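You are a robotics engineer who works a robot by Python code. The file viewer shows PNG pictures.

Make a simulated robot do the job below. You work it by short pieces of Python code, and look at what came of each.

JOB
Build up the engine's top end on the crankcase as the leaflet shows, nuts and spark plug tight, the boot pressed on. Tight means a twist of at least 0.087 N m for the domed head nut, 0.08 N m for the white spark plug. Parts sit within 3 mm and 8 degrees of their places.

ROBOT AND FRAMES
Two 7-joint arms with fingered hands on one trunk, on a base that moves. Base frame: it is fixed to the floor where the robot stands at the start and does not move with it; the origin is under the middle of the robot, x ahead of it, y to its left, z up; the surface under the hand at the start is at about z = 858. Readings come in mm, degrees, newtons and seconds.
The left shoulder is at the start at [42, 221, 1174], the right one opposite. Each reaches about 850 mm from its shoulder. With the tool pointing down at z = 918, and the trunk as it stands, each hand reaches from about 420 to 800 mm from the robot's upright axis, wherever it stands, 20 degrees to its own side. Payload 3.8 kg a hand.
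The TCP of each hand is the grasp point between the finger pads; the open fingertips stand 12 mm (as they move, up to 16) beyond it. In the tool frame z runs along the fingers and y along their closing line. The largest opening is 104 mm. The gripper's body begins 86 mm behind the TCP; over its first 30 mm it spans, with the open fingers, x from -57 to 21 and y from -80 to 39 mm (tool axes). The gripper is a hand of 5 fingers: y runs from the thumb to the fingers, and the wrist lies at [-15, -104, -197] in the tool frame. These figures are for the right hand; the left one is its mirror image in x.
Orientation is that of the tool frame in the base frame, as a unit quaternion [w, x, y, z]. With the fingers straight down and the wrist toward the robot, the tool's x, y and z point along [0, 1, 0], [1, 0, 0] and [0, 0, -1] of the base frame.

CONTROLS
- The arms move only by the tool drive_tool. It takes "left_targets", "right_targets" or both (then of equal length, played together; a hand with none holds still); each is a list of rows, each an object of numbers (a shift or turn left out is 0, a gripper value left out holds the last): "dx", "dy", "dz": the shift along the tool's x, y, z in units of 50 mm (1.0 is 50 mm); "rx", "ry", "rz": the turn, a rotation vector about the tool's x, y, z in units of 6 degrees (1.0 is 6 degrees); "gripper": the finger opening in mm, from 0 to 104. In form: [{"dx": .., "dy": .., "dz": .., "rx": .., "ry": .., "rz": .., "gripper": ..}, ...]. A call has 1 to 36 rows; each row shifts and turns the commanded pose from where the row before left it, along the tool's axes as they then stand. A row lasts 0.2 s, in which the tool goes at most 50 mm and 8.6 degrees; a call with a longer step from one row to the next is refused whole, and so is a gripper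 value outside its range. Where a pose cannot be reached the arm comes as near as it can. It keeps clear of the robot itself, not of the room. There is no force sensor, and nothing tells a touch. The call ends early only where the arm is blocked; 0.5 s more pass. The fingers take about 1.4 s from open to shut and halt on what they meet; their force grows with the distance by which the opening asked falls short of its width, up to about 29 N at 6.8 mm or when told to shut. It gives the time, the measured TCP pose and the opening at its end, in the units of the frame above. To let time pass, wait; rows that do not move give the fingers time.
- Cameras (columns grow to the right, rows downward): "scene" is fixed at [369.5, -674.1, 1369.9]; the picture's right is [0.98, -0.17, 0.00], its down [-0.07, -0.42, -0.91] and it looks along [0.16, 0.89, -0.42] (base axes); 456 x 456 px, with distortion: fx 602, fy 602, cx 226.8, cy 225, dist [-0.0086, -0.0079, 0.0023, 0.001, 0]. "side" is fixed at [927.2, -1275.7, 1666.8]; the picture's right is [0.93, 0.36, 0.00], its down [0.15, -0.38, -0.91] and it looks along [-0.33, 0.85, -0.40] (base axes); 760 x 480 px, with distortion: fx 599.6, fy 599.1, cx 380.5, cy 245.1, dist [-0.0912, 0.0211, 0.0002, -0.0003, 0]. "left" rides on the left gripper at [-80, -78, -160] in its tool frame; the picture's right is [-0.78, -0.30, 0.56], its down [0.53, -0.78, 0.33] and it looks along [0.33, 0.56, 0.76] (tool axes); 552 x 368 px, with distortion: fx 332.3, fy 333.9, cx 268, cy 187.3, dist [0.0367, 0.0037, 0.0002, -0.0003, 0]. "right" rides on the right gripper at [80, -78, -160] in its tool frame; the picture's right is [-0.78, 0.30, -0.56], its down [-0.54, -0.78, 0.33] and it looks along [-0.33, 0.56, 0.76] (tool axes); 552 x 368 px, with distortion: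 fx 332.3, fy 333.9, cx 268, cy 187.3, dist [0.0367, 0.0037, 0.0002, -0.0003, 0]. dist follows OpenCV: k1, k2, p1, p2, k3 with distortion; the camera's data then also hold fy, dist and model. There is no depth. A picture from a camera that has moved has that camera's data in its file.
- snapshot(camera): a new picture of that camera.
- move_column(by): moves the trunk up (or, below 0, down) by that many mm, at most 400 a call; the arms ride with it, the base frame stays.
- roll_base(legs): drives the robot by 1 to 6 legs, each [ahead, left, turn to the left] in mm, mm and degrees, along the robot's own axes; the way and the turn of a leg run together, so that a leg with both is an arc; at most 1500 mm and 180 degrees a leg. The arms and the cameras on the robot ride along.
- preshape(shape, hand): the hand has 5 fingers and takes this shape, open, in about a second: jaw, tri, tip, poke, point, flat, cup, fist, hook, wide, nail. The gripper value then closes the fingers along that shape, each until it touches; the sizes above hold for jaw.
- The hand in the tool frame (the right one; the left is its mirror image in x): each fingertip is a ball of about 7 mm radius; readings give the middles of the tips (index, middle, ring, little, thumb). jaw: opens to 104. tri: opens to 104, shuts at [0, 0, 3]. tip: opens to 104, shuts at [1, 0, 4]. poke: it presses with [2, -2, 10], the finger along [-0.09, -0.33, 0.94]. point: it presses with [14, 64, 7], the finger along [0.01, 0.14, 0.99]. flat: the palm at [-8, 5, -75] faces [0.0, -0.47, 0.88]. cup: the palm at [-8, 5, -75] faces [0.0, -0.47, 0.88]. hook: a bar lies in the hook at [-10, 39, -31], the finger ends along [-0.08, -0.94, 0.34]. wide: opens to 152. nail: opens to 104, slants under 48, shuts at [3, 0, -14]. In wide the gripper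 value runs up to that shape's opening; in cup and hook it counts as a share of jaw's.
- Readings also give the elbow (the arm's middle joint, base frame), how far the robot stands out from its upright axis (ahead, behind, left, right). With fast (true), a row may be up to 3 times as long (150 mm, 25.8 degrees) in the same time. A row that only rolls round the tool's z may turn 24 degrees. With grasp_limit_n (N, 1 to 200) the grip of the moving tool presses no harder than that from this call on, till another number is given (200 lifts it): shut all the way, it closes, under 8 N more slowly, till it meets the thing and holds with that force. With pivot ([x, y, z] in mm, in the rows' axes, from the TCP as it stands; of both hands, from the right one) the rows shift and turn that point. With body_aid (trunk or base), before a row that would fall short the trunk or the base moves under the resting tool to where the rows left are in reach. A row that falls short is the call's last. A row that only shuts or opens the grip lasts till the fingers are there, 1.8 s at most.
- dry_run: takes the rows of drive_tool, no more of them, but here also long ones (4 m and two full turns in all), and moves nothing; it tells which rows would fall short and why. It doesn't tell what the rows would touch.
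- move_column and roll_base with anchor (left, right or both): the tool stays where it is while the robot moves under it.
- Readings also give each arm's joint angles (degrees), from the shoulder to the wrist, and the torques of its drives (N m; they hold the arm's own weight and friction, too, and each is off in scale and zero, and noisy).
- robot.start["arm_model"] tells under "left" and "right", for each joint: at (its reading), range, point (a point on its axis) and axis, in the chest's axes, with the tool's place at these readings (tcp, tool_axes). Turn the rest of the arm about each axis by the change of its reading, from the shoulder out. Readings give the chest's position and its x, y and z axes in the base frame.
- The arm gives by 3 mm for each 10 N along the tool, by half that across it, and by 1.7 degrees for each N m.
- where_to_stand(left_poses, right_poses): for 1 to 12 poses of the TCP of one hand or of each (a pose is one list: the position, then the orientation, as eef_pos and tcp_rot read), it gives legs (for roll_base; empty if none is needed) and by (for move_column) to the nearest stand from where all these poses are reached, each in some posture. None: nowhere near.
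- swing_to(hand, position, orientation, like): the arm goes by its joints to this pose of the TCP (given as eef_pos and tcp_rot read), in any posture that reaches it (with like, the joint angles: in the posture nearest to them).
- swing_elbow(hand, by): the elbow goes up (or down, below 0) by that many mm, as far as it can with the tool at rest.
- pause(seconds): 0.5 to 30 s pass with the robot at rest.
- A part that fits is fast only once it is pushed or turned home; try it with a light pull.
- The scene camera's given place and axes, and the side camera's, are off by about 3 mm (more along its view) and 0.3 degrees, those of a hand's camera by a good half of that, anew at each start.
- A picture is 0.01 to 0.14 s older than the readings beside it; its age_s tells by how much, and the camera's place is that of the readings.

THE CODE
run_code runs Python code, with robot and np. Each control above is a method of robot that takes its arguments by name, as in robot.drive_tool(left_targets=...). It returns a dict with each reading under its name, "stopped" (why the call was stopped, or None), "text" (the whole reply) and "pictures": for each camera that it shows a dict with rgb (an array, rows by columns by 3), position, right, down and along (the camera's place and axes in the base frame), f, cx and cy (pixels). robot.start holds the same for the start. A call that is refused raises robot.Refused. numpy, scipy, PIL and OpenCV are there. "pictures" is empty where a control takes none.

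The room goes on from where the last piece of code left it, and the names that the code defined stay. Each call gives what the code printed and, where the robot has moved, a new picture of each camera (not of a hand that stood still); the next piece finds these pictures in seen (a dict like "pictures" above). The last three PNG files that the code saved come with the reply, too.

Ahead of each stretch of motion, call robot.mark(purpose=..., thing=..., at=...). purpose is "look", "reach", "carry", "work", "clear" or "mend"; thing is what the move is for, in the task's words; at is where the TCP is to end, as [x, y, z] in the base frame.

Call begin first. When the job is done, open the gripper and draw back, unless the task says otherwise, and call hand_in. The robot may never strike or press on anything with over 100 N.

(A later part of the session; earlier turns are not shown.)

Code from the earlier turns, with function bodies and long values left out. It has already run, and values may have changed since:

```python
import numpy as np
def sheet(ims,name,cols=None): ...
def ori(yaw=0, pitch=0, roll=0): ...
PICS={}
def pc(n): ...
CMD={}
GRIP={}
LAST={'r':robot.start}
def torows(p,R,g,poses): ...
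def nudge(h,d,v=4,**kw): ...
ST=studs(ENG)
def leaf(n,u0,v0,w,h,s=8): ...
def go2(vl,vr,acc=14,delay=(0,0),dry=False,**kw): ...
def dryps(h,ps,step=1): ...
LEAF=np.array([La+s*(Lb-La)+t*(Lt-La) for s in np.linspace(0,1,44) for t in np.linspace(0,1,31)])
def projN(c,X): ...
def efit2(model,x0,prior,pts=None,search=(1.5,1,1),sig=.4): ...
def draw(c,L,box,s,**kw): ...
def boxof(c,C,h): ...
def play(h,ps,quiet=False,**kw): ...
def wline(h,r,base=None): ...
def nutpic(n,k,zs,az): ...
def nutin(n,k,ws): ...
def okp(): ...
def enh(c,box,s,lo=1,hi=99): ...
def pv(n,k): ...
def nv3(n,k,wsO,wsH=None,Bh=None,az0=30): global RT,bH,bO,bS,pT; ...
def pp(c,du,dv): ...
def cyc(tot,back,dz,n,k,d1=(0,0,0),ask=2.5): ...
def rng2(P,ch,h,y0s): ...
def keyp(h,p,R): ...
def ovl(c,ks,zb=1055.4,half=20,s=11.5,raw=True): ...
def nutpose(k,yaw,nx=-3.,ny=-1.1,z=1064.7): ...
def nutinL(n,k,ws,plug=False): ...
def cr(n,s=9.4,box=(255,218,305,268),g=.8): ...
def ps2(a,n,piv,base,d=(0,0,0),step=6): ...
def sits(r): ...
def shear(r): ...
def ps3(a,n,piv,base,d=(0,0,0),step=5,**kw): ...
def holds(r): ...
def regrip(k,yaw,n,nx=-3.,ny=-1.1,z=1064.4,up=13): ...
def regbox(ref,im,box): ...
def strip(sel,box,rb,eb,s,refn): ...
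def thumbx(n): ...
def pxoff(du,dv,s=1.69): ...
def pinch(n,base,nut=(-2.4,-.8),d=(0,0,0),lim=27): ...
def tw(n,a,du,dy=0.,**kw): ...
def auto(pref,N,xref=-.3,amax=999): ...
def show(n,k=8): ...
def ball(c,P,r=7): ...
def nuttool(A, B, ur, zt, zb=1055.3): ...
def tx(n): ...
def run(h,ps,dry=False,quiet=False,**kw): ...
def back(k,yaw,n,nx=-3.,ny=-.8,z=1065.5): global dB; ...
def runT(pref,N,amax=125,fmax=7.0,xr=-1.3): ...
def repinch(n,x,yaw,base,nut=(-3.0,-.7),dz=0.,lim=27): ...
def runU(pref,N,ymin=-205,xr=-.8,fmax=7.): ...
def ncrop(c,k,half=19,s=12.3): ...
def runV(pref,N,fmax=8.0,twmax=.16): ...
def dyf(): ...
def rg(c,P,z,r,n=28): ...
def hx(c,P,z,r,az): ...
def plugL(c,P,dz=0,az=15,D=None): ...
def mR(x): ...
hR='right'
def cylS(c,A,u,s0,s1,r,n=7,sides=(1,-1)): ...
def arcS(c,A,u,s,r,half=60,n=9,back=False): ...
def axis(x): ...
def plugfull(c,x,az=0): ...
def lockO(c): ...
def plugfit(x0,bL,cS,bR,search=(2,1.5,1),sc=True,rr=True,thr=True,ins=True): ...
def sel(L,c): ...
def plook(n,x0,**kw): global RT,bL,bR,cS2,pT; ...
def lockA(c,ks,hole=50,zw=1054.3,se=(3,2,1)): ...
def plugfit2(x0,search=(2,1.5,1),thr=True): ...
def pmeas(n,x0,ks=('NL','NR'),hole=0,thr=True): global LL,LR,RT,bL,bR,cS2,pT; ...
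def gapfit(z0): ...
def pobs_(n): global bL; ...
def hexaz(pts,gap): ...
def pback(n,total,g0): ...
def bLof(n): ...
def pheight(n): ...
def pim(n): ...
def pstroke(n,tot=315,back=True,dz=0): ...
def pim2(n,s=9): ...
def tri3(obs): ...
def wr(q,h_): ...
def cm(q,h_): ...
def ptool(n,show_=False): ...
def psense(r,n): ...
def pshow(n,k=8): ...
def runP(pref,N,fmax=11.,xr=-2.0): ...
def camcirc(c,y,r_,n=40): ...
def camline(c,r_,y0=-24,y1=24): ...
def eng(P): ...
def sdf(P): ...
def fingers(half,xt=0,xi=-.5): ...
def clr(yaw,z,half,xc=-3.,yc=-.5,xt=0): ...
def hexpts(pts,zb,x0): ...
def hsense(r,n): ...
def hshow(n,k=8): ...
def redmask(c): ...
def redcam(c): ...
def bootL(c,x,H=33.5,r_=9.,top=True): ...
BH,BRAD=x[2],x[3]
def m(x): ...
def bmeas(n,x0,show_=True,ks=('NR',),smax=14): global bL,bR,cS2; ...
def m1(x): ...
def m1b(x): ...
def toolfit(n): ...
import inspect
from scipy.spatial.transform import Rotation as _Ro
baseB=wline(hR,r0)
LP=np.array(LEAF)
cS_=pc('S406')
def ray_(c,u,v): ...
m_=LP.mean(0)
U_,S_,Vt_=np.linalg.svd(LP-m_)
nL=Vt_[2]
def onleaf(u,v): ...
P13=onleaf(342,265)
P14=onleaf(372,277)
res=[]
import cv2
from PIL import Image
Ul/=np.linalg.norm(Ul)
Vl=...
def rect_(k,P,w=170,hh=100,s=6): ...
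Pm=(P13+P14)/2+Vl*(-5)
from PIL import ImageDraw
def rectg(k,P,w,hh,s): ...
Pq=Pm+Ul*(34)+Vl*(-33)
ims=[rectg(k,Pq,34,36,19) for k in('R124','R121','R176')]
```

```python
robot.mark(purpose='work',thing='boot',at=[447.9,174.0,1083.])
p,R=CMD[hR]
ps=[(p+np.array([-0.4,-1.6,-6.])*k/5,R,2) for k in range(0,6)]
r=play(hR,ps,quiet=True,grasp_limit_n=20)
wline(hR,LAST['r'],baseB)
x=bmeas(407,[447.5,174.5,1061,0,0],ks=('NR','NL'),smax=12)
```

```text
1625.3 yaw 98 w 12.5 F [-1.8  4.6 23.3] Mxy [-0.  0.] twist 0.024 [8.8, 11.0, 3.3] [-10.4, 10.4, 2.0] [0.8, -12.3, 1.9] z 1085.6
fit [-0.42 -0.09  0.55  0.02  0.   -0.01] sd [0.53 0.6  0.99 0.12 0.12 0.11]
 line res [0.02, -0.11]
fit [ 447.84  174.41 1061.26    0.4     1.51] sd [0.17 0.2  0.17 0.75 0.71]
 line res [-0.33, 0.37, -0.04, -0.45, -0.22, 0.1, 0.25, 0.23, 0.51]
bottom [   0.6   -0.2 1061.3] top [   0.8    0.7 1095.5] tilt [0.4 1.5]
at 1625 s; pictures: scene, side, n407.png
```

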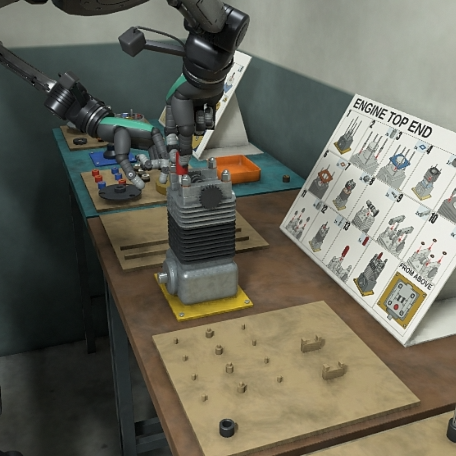

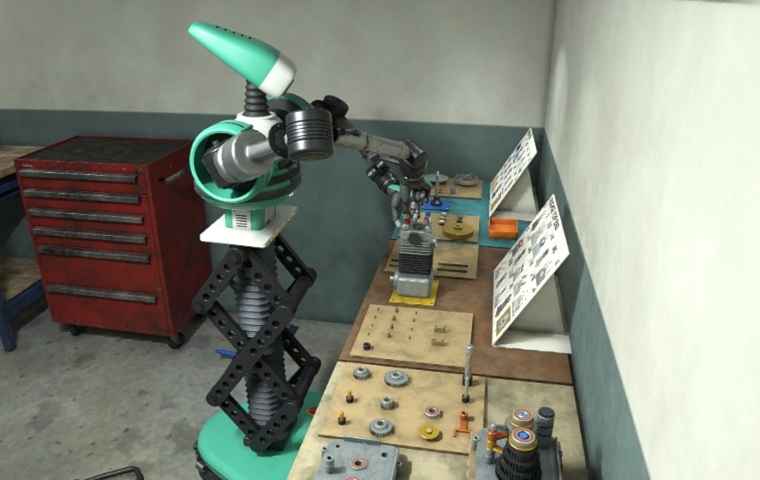

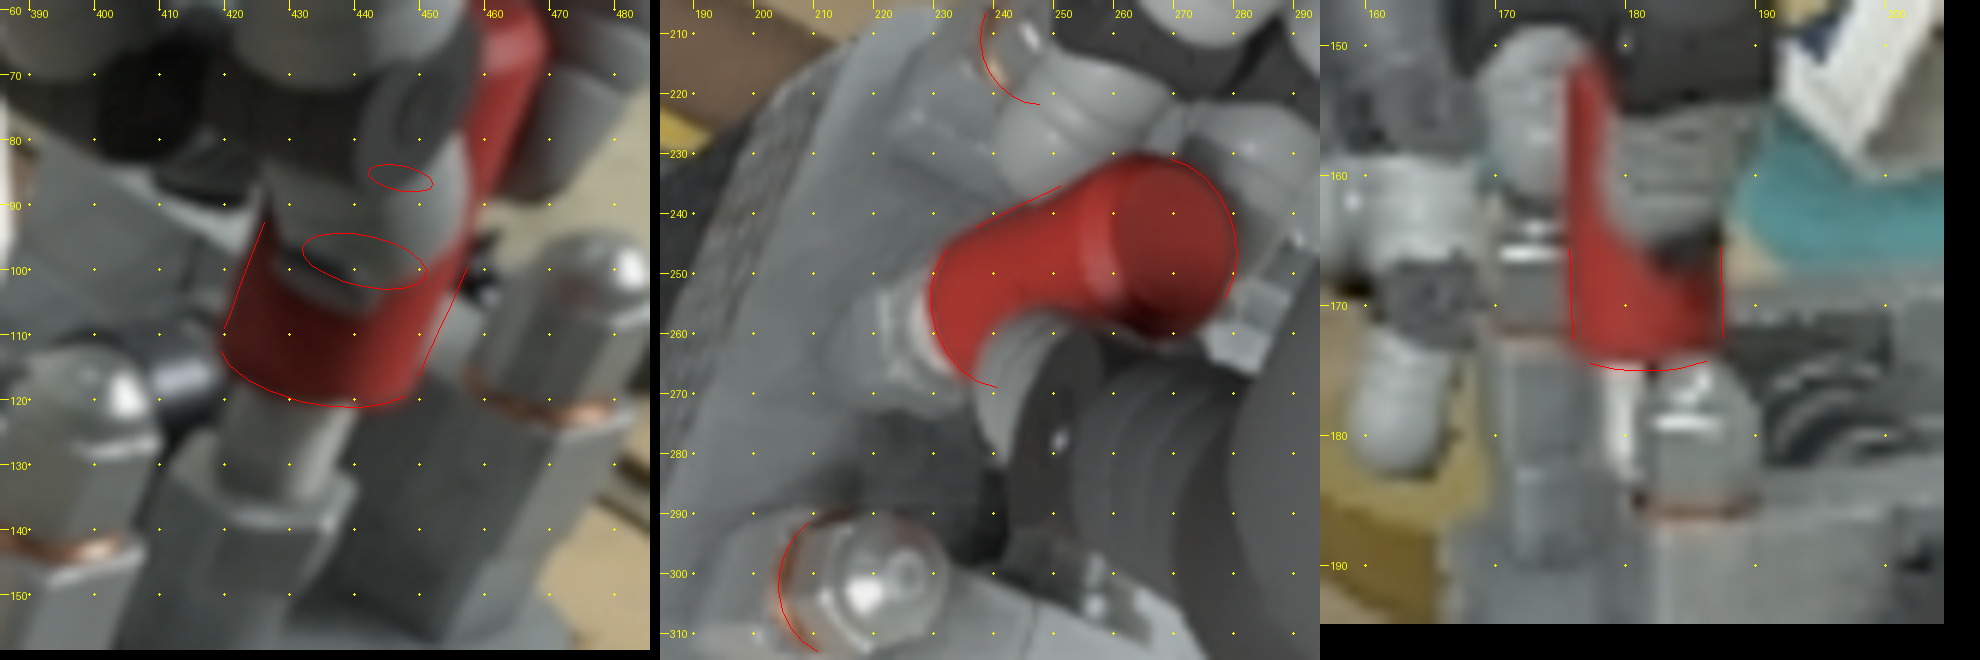

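```python
rr_=LAST['r']; pos=np.array(rr_['right_eef_pos']); p,R=CMD[hR]; print(pos,p,pos-p)
pn=np.array([p[0]+0.2,p[1]+1.0,1087.6])
robot.mark(purpose='work',thing='boot',at=[447.9,174.3,1087.])
ps=[(p+(pn-p)*k,R,2) for k in (.15,.35,.55,.72,.85,.94,1.)]
r=play(hR,ps,quiet=True,grasp_limit_n=14)
wline(hR,LAST['r'],baseB); print(LAST['r']['right_eef_pos'])
x=bmeas(408,[447.5,174.5,1061.3,0,0],ks=('NR','NL'),smax=12)
```

```text
[ 448.7  176.4 1085.6] [ 450.14  168.73 1073.11] [-1.44  7.67 12.49]
1626.8 yaw 98 w 11.8 F [-0.3  1.5  0.8] Mxy [-0.  0.] twist 0.059 [9.0, 11.9, 4.6] [-9.6, 12.0, 3.0] [0.8, -12.3, 1.9] z 1086.0
[448.1, 175.2, 1086.0]
fit [ 1.52 -1.29 -0.33 -0.02 -0.01 -0.03] sd [0.54 0.63 1.   0.12 0.12 0.12]
 line res [0.04, 0.04]
fit [ 447.77  174.23 1061.71   -0.26    0.72] sd [0.16 0.2  0.18 0.7  0.7 ]
 line res [0.15, 0.1, 0.01, -0.29, -0.31, 0.07, 0.15, 0.15, 0.38]
bottom [   0.5   -0.4 1061.7] top [   0.3    0.1 1095.9] tilt [-0.3  0.7]
at 1627 s; pictures: scene, side, n408.png
```

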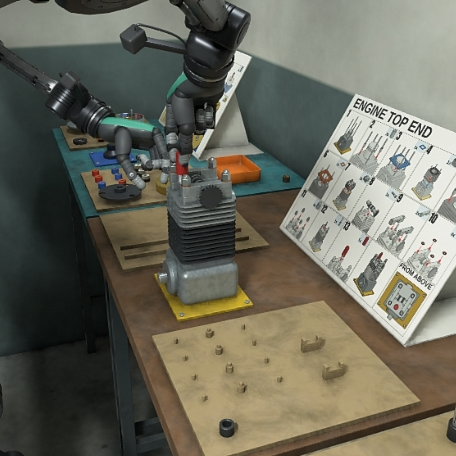

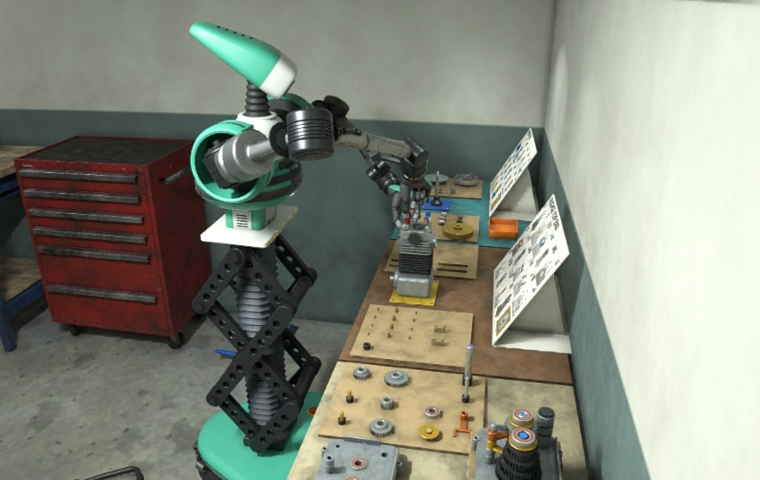

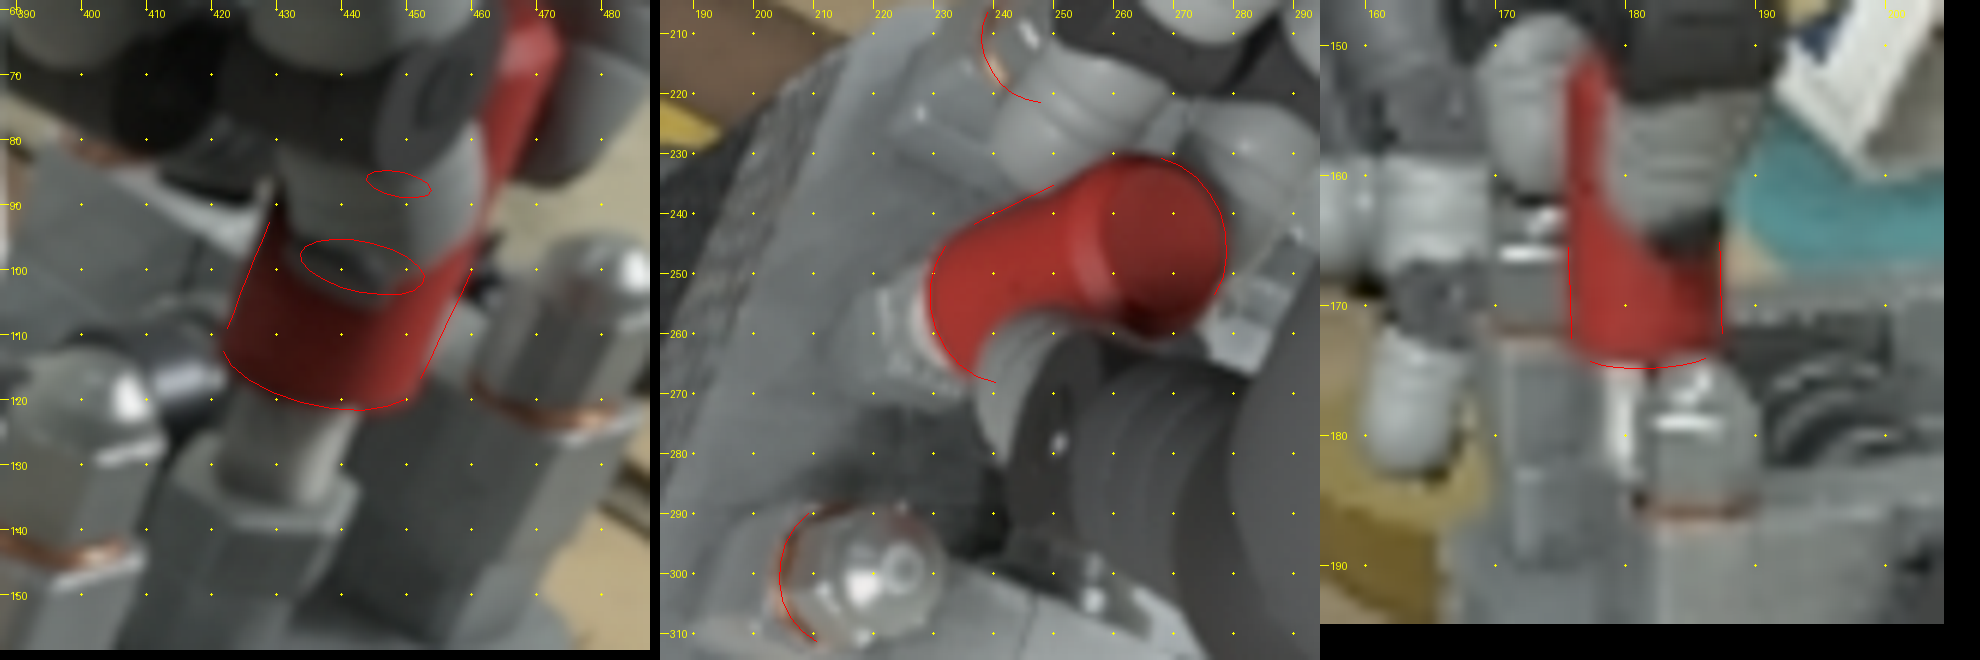

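```python
robot.mark(purpose='work',thing='boot',at=[447.9,174.3,1088.])
nudge(hR,[0,0,2.5],v=1,quiet=True)
wline(hR,LAST['r'],baseB); print(LAST['r']['right_eef_pos'],CMD[hR][0])
x=bmeas(409,[447.5,174.5,1061.6,0,0],ks=('NR','NL'),smax=12)
```

```text
1627.6 yaw 98 w 10.5 F [-0.4 -0.1 -5.7] Mxy [-0. -0.] twist 0.03 [9.0, 11.9, 4.6] [-9.6, 12.0, 3.0] [-0.2, -12.0, 3.3] z 1088.2
[448.6, 173.9, 1088.2] [ 450.34  169.73 1090.1 ]
fit [ 1.31 -1.16 -0.61 -0.03 -0.01 -0.  ] sd [0.56 0.59 1.07 0.12 0.12 0.11]
 line res [-0.12, 0.13]
fit [ 447.73  174.32 1061.85   -0.19    0.28] sd [0.16 0.2  0.18 0.72 0.68]
 line res [0.24, 0.14, -0.02, -0.24, -0.38, 0.08, -0.0, 0.11, 0.36]
bottom [   0.5   -0.3 1061.9] top [   0.3   -0.1 1096.1] tilt [-0.2  0.3]
at 1628 s; pictures: scene, side, n409.png
```

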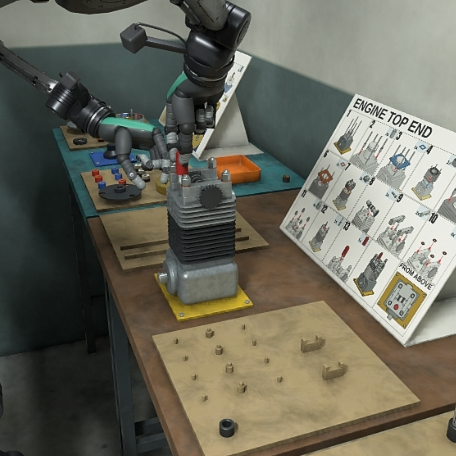

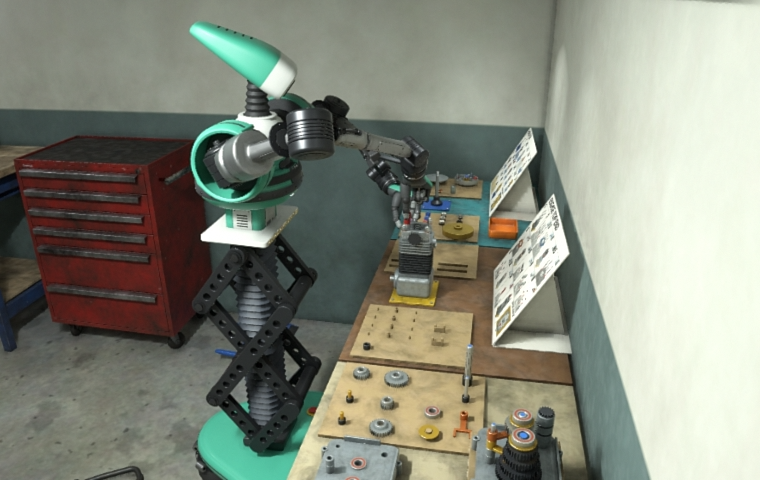

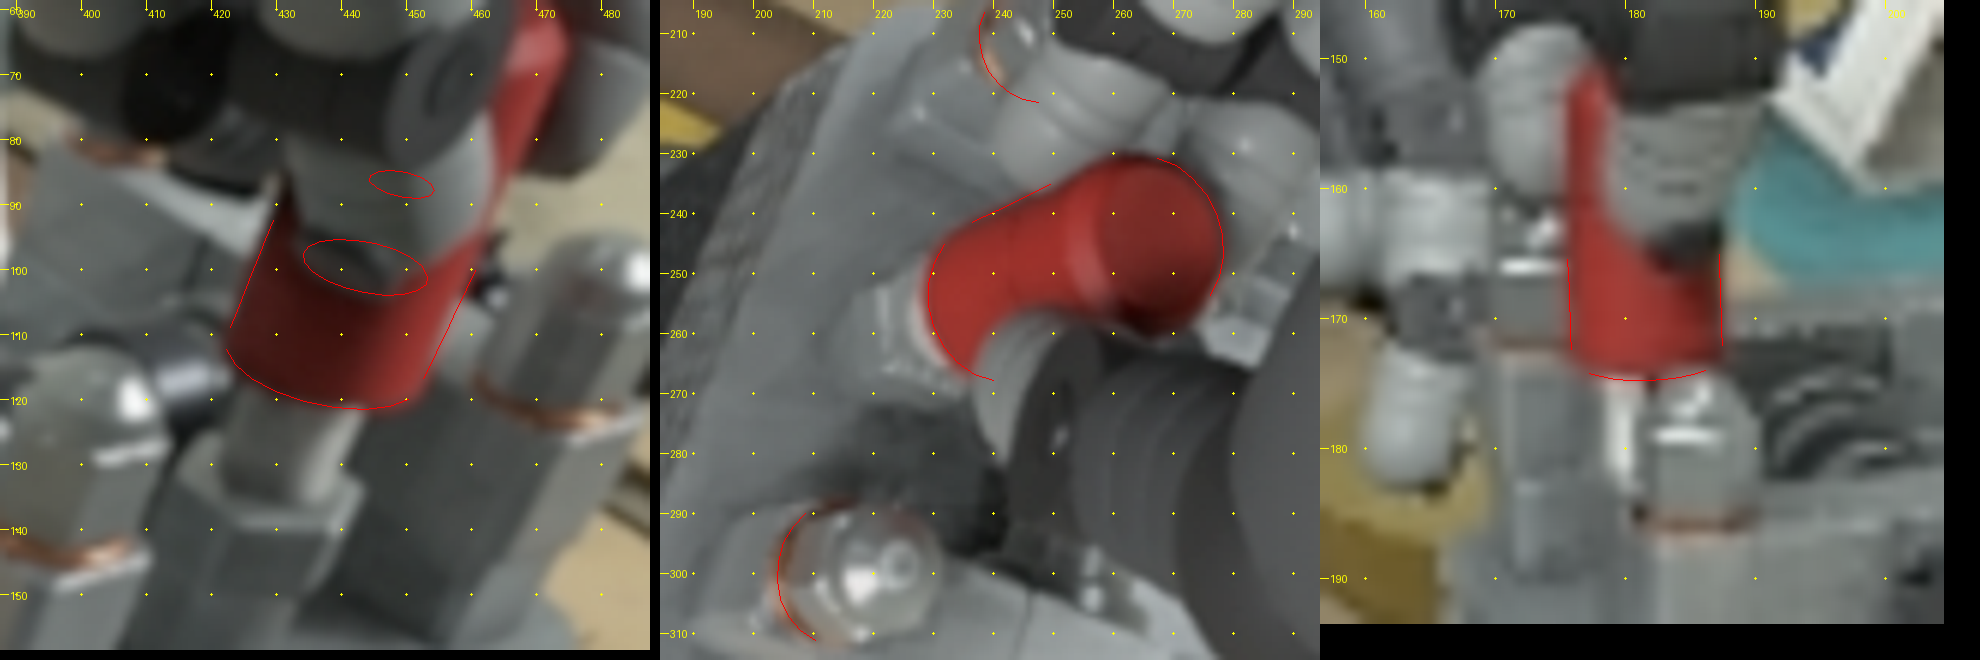

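```python
p,R=CMD[hR]
robot.mark(purpose='clear',thing='boot',at=[440.,170.,1150.])
pa=p+[0,0,-3.5]
ps=[(p+[0,0,-1.5],R,2),(p+[0,0,-3],R,2),(pa,R,2),(pa,R,14),(pa,R,24),(pa,R,34),(pa+[0,0,1],R,40)]
zs=[5,13,25,39,52,61,65]
for i,z in enumerate(zs):
    f=max(0,(z-25)/40.)
    ps.append((pa+[-8*f,-4*f,z],R,min(60,40+4*(i+1))))
print(dryps(hR,ps))
r=play(hR,ps,quiet=False)
wline(hR,LAST['r'],baseB)
```

```text
every row is in reach
right fingertips at the last pose, as now bent (base frame): [[429.0, 180.0, 1148.0], [447.0, 183.0, 1147.0], [469.0, 173.0, 1215.0], [481.0, 174.0, 1219.0], [441.0, 158.0, 1149.0]]
right t 1631.7 cmd [ 442.34  165.73 1151.6 ] read-cmd [-2.04  2.57 -0.2 ] rot [ 0.55 -0.36  0.46] ypr [97.57  3.32  3.67] w 58.7 stop None
   q [126.2, 32.3, -118.1, 101.4, -40.0, 50.6, 143.4] tq [12.51, -1.09, 5.78, -3.84, 0.49, -0.42, -0.06] chest [17.8, 83.9, 1274.9]
   tips [[9.1, 37.6, 4.0], [-9.8, 36.6, 3.5], [-25.0, -7.0, -56.9], [-36.1, -8.1, -61.7], [-0.7, -38.5, 3.9]]
1631.7 yaw 98 w 58.7 F [ 0.4 -0.  -0.1] Mxy [ 0. -0.] twist 0.025 [9.1, 37.6, 4.0] [-9.8, 36.6, 3.5] [-0.7, -38.5, 3.9] z 1151.4
at 1632 s; pictures: scene, right, side
```

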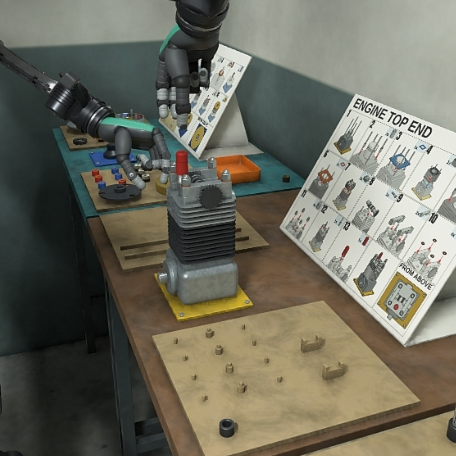

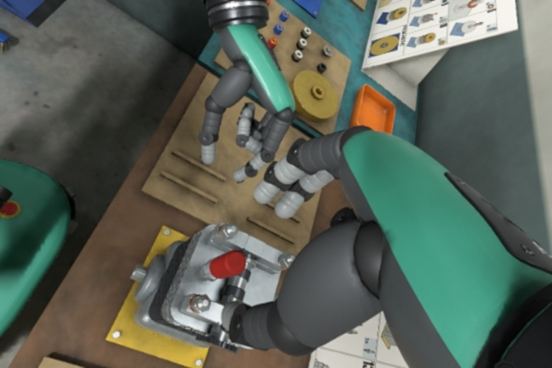

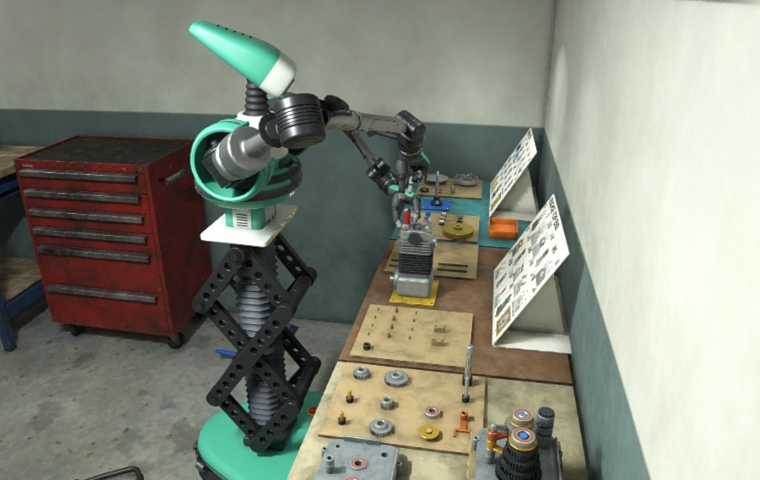

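```python
cL,cS2,cR=plook(410,None)
bL=bLof(410); rl,rs=redcam(bL),redcam(cS2)
def mB(x):
    A,u=axis(x); return cylS(rl,A,u,1,24,BRAD)+[arcS(rl,A,u,0,BRAD,70)]+cylS(rs,A,u,1,28,BRAD)+[arcS(rs,A,u,0,BRAD,50)]
x=efit2(mB,[447.5,174.5,1061.6,0,0],[4,4,4,3,3],search=(5,2,1)); print(x)
def up_(c,box,s,g=.8):
    a=np.array(c['rgb'])[box[1]:box[3],box[0]:box[2]].astype(np.float32)/255
    return Image.fromarray((cv2.resize(a**g,None,fx=s,fy=s,interpolation=cv2.INTER_CUBIC).clip(0,1)*255).astype(np.uint8))
cD=robot.snapshot(camera='side')['pictures']['side']
up_(cL,(0,0,552,368),3).save('a.png')
i1=up_(cS2,(140,135,270,335),5); i2=up_(cR,(95,205,310,368),5); 
W=Image.new('RGB',(i1.width+i2.width,max(i1.height,i2.height))); W.paste(i1,(0,0)); W.paste(i2,(i1.width,0)); W.save('b.png')
```

```text
fit [ 447.41  174.49 1062.18    0.17    0.03] sd [0.37 0.4  0.21 1.24 1.44]
 line res [0.54, -0.27, -0.13, 0.08, -0.2, 0.2]
[ 447.41  174.49 1062.18    0.17    0.03]
at 1632 s; pictures: a.png, b.png
```

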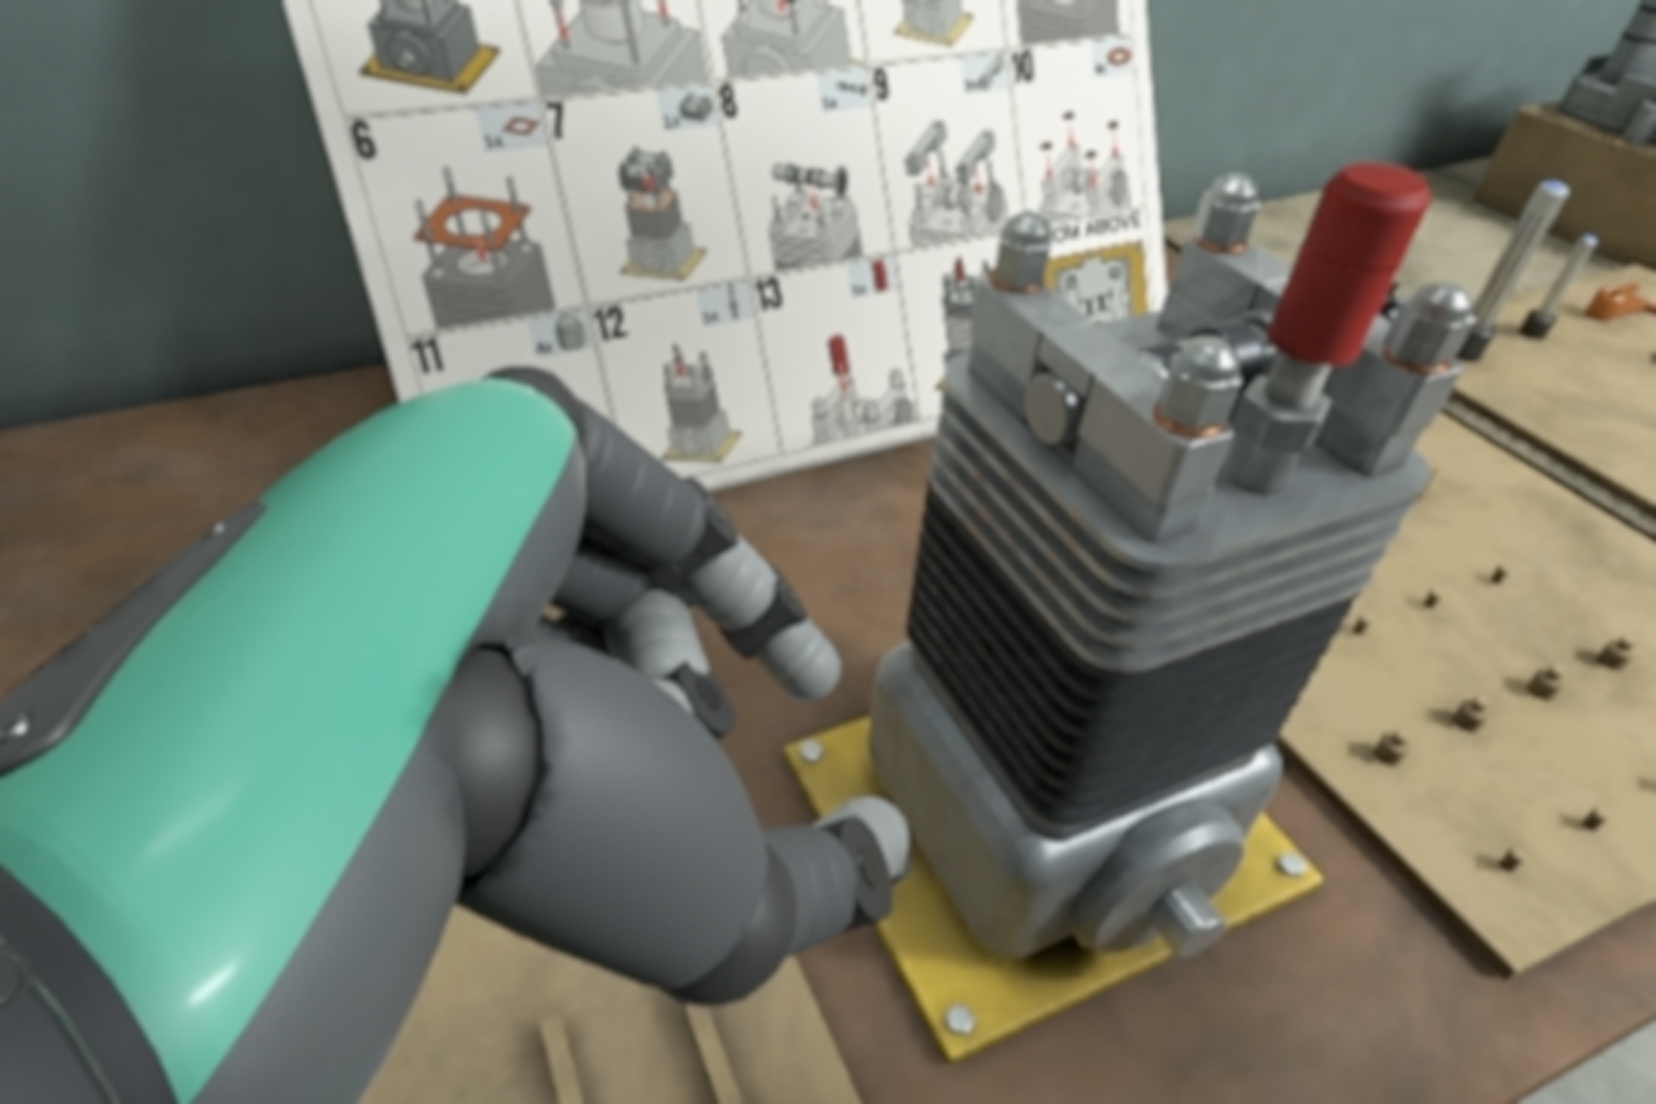

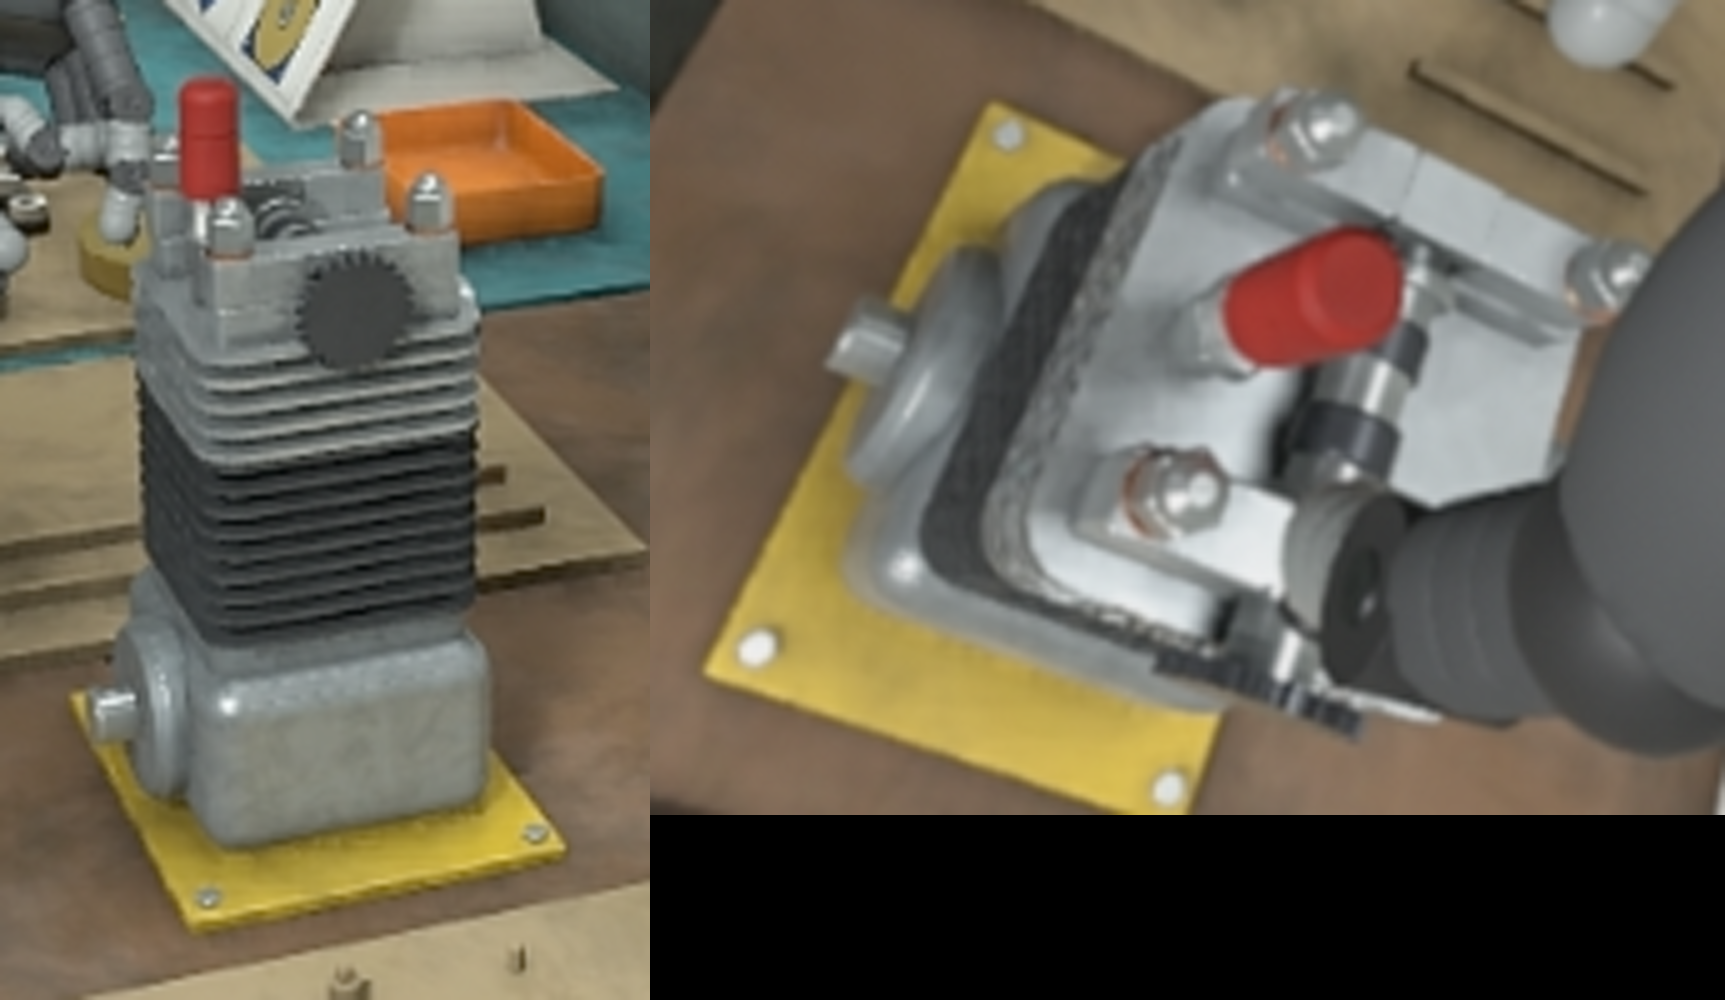

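```python
for n in (406,407,408,409,410):
    bL_=bLof(n); rl=redcam(bL_)
    def mB(x):
        A,u=axis([447.5,174.4,x[0],0,0]); return [arcS(rl,A,u,0,BRAD,60)]
    print(n,efit2(mB,[1061.6],[4],search=(4,2,1)))
ims=[]
for n in (401,406,410):
    try:
        c=bLof(n); M=np.array([*ST['PH'],1045.])
        ims.append(draw(c,plugfull(c,[*ST['PH'],1025.3,0,0])[8:9],tuple(boxof(c,M,52)),6,gamma=.7))
    except Exception as e: print(n,e)
sheet(ims,'a.png',3)
```

```text
fit [1061.22] sd [0.21]
 line res [-0.0]
406 [1061.22]
fit [1061.03] sd [0.2]
 line res [-0.0]
407 [1061.03]
fit [1061.57] sd [0.2]
 line res [0.0]
408 [1061.57]
fit [1061.87] sd [0.2]
 line res [0.02]
409 [1061.87]
fit [1062.] sd [0.18]
 line res [-0.01]
410 [1062.]
at 1632 s; pictures: a.png
```

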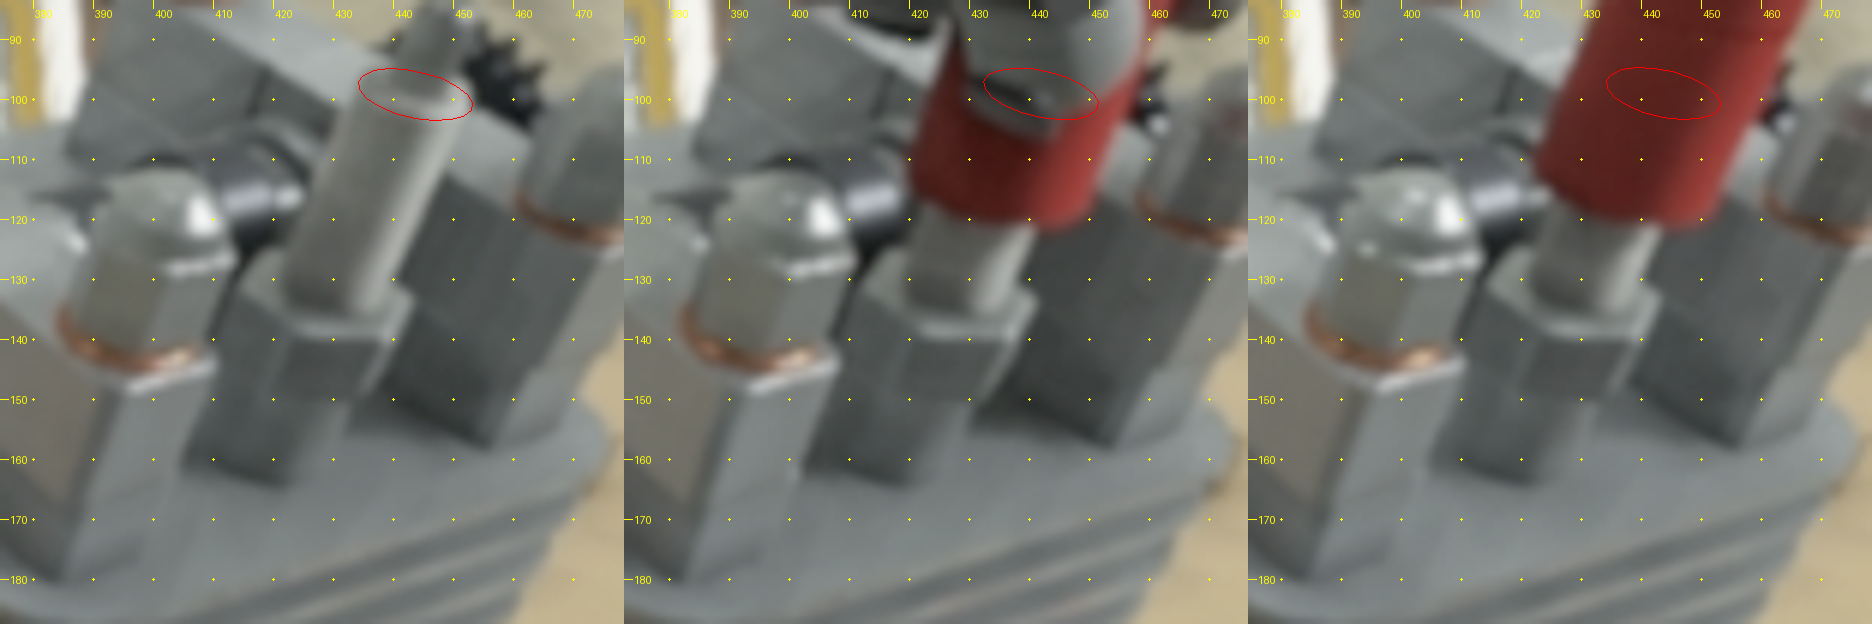

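```python
from scipy.ndimage import map_coordinates, gaussian_filter
from scipy.optimize import least_squares as _ls
def chan(n,kind):
    a=np.array(pc(n)['rgb']).astype(float)
    if kind=='g': return gaussian_filter(a.mean(2),.6)
    return gaussian_filter((a[...,0]-.5*(a[...,1]+a[...,2])),.6)
def reg2(n0,n1,box,kind,x0=(0,0),mask=None):
    a,b=chan(n0,kind),chan(n1,kind); uu,vv=np.meshgrid(np.arange(box[0],box[2]),np.arange(box[1],box[3]))
    m=np.ones(uu.shape,bool) if mask is None else mask(uu,vv)
    A=a[vv[m],uu[m]]
    def f(x): return x[2]*map_coordinates(b,[vv[m]+x[1],uu[m]+x[0]],order=3)+x[3]-A
    s=_ls(f,[*x0,1,0],loss='soft_l1',f_scale=4); return s.x[:2],np.std(s.fun)
for n in (405,406,407,408,409):
    dh,e1=reg2('L410','L%d'%n,(412,128,445,156),'g',(-2 if n in(406,407) else 0,0))
    db,e2=reg2('L410','L%d'%n,(418,110,456,126),'r',dh)
    print(n,'hex',dh.round(2),'boot-hex px',(db-dh).round(2),round(e1,1),round(e2,1))
c=bLof(410); P=np.array([447.4,174.5,1062.]); 
for d in np.eye(3): print(projN(c,np.array([P+d]))-projN(c,np.array([P])))
for n in (405,406,407,408,409):
    db,e2=reg2('S410','S%d'%n,(173,170,190,178),'r'); dh,e1=reg2('S410','S%d'%n,(176,178,230,215),'g')
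    print('S',n,db.round(2),dh.round(2))
```

```text
405 hex [-1.19  0.14] boot-hex px [ 0.5  -0.96] 5.9 2.8
406 hex [-2.5   0.28] boot-hex px [-0.19 -0.05] 6.3 3.9
407 hex [-3.25  0.04] boot-hex px [-0.2  -0.02] 6.2 3.9
408 hex [-0.8   0.53] boot-hex px [0.04 0.01] 6.0 3.2
409 hex [-0.14  0.48] boot-hex px [ 0.14 -0.09] 6.0 2.9
[[-0.98 -0.82]]
[[-1.43  0.16]]
[[ 0.64 -1.44]]
S 405 [-0.17 -0.49] [-0.    0.02]
S 406 [-0.06 -0.11] [-0.02  0.02]
S 407 [-0.1  -0.09] [-0.01  0.02]
S 408 [-0.02 -0.08] [-0.01  0.02]
S 409 [ 0.02 -0.07] [-0.01  0.02]
at 1632 s; pictures: none, as the robot has not moved
```

```python
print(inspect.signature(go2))
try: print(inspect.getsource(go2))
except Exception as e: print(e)
pL,RL=CMD['left']; pR,RR=CMD['right']
vl=[dict(p=pL+[-25,50,70],R=RL,g=80,v=14)]
vr=[dict(p=np.array([415.,70.,1185.]),R=ori(62,0,0),g=90,v=14)]
print(go2(vl,vr,0,dry=True))
```

```text
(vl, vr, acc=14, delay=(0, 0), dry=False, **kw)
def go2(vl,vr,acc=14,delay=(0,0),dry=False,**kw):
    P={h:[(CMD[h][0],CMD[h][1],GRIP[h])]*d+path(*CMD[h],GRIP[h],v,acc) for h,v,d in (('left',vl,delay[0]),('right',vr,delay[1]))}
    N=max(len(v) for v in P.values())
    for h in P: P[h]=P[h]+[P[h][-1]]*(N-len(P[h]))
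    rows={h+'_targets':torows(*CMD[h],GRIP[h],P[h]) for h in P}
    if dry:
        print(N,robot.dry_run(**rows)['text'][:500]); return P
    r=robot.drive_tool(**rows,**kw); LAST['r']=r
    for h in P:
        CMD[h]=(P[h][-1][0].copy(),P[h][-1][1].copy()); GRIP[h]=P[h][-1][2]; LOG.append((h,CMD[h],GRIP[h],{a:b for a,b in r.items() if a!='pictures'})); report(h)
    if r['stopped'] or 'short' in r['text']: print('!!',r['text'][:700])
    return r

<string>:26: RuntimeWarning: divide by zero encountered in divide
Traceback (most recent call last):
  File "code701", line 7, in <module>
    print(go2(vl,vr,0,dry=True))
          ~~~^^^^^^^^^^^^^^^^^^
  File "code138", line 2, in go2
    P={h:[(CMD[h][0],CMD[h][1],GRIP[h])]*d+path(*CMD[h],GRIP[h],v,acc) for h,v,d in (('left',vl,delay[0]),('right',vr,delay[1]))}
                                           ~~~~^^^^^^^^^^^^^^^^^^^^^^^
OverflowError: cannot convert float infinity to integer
at 1632 s; pictures: none, as the robot has not moved
```

```python
vl[0]['v']=18; vr[0]['v']=18
P_=go2(vl,vr,dry=True)
for k in P_: print(k,[ (q[0].round().tolist(),round(q[2])) for q in P_[k]])
```

```text
7 right hand would fall short: row 6, 7 (row 6: joint 3, 7 at its end (1 is at the shoulder); short by 4.0 mm and 1.0 degrees; another posture of the arm reaches the last pose; with body_aid the robot looks for a place from which the rows are in reach)
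left fingertips at the last pose, as now bent (base frame): [[402.0, 337.0, 1079.0], [371.0, 376.0, 1106.0], [367.0, 393.0, 1102.0], [366.0, 405.0, 1099.0], [364.0, 335.0, 1072.0]]
right fingertips at the last pose, as now bent (base frame): [[422.0
left [([406.0, 292.0, 1017.0], 80), ([401.0, 302.0, 1030.0], 80), ([396.0, 311.0, 1044.0], 80), ([392.0, 321.0, 1057.0], 80), ([387.0, 330.0, 1070.0], 80), ([384.0, 336.0, 1078.0], 80), ([384.0, 336.0, 1078.0], 80)]
right [([439.0, 155.0, 1155.0], 90), ([435.0, 140.0, 1161.0], 90), ([431.0, 125.0, 1166.0], 90), ([426.0, 110.0, 1171.0], 90), ([422.0, 94.0, 1177.0], 90), ([418.0, 79.0, 1182.0], 90), ([415.0, 70.0, 1185.0], 90)]
at 1632 s; pictures: scene, side
```

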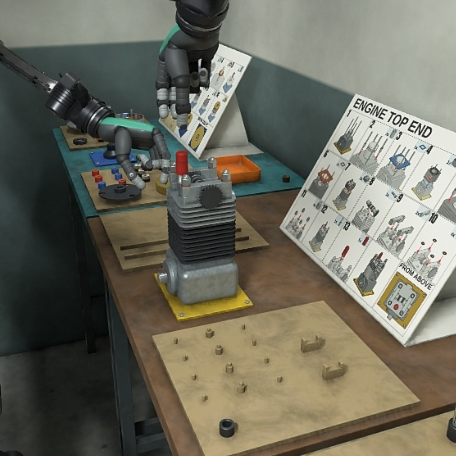

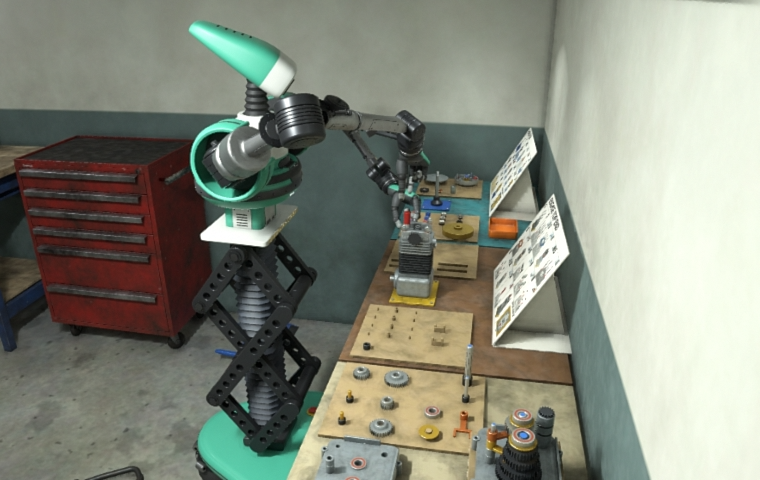

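```python
pL,RL=CMD['left']; pR,RR=CMD['right']
eL=pL+[-25,50,70]; eR=np.array([415.,70.,1185.]); RRe=ori(100,0,0)
from scipy.spatial.transform import Slerp as _Sl
sl=_Sl([0,1],_Ro.from_matrix(np.array([RR,RRe])))
fs=[.06,.2,.38,.58,.77,.92,1.]
psL=[(pL+(eL-pL)*f,RL,24+(84-24)*f) for f in fs]
psR=[(pR+(eR-pR)*f,sl(f).as_matrix(),60+(90-60)*f) for f in fs]
rows=dict(left_targets=torows(*CMD['left'],GRIP['left'],psL),right_targets=torows(*CMD['right'],GRIP['right'],psR))
t_=robot.dry_run(**rows)['text']; print(t_[:300])
if 'every row is in reach' in t_ and 'short' not in t_:
    robot.mark(purpose='clear',thing='engine',at=[float(v) for v in eR])
    r=robot.drive_tool(**rows); LAST['r']=r
    CMD['left']=(eL,RL); CMD['right']=(eR,RRe); GRIP['left']=84; GRIP['right']=90
    print(r['stopped'],r['left_eef_pos'],r['right_eef_pos'],r['left_gripper_width'],r['right_gripper_width'])
```

```text
every row is in reach
left fingertips at the last pose, as now bent (base frame): [[402.0, 338.0, 1079.0], [371.0, 376.0, 1107.0], [367.0, 393.0, 1102.0], [366.0, 406.0, 1099.0], [364.0, 335.0, 1072.0]]
right fingertips at the last pose, as now bent (base frame): [[397.0, 108.0, 1181.0], [415.0, 111
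None [382.4, 338.1, 1079.8] [410.7, 73.3, 1186.3] 83.7 90.0
at 1634 s; pictures: scene, right, left, side
```

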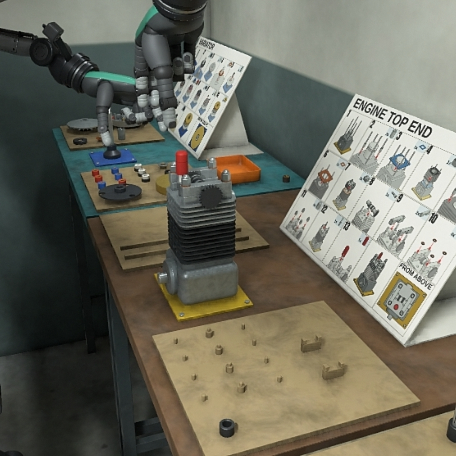

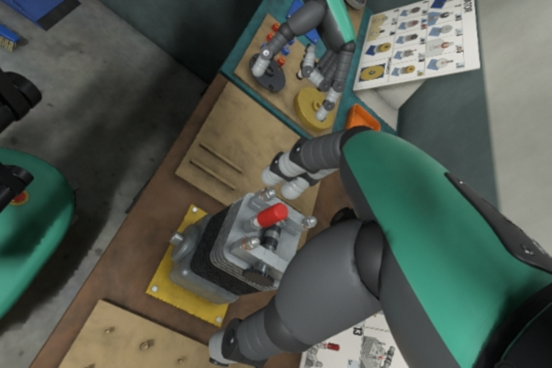

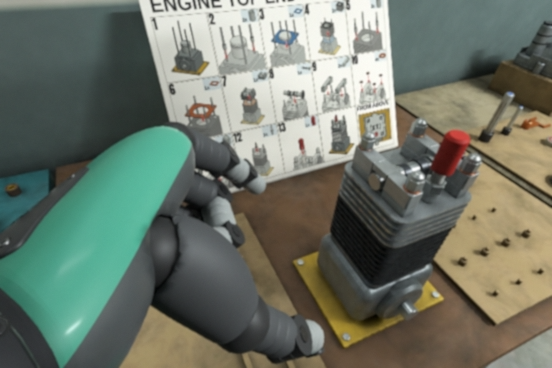

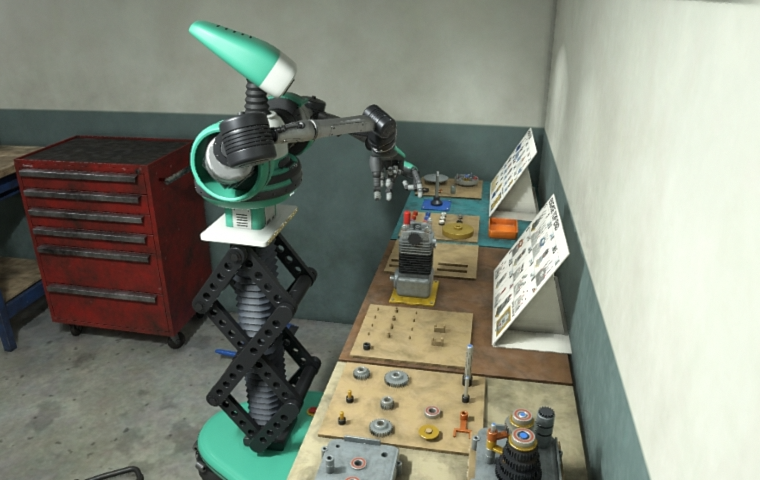

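```python
s0=np.array(pc('S0')['rgb']); s1=np.array(seen['scene']['rgb']); d0=np.array(pc('D0')['rgb']); d1=np.array(seen['side']['rgb'])
Image.fromarray(cv2.resize(np.hstack([s0,s1]),None,fx=2.1,fy=2.1,interpolation=cv2.INTER_CUBIC)).save('a.png')
Image.fromarray(cv2.resize(np.hstack([d0[110:,290:620],d1[110:,290:620]]),None,fx=2.9,fy=2.9,interpolation=cv2.INTER_CUBIC)).save('b.png')
```

```text
at 1634 s; pictures: a.png, b.png
```

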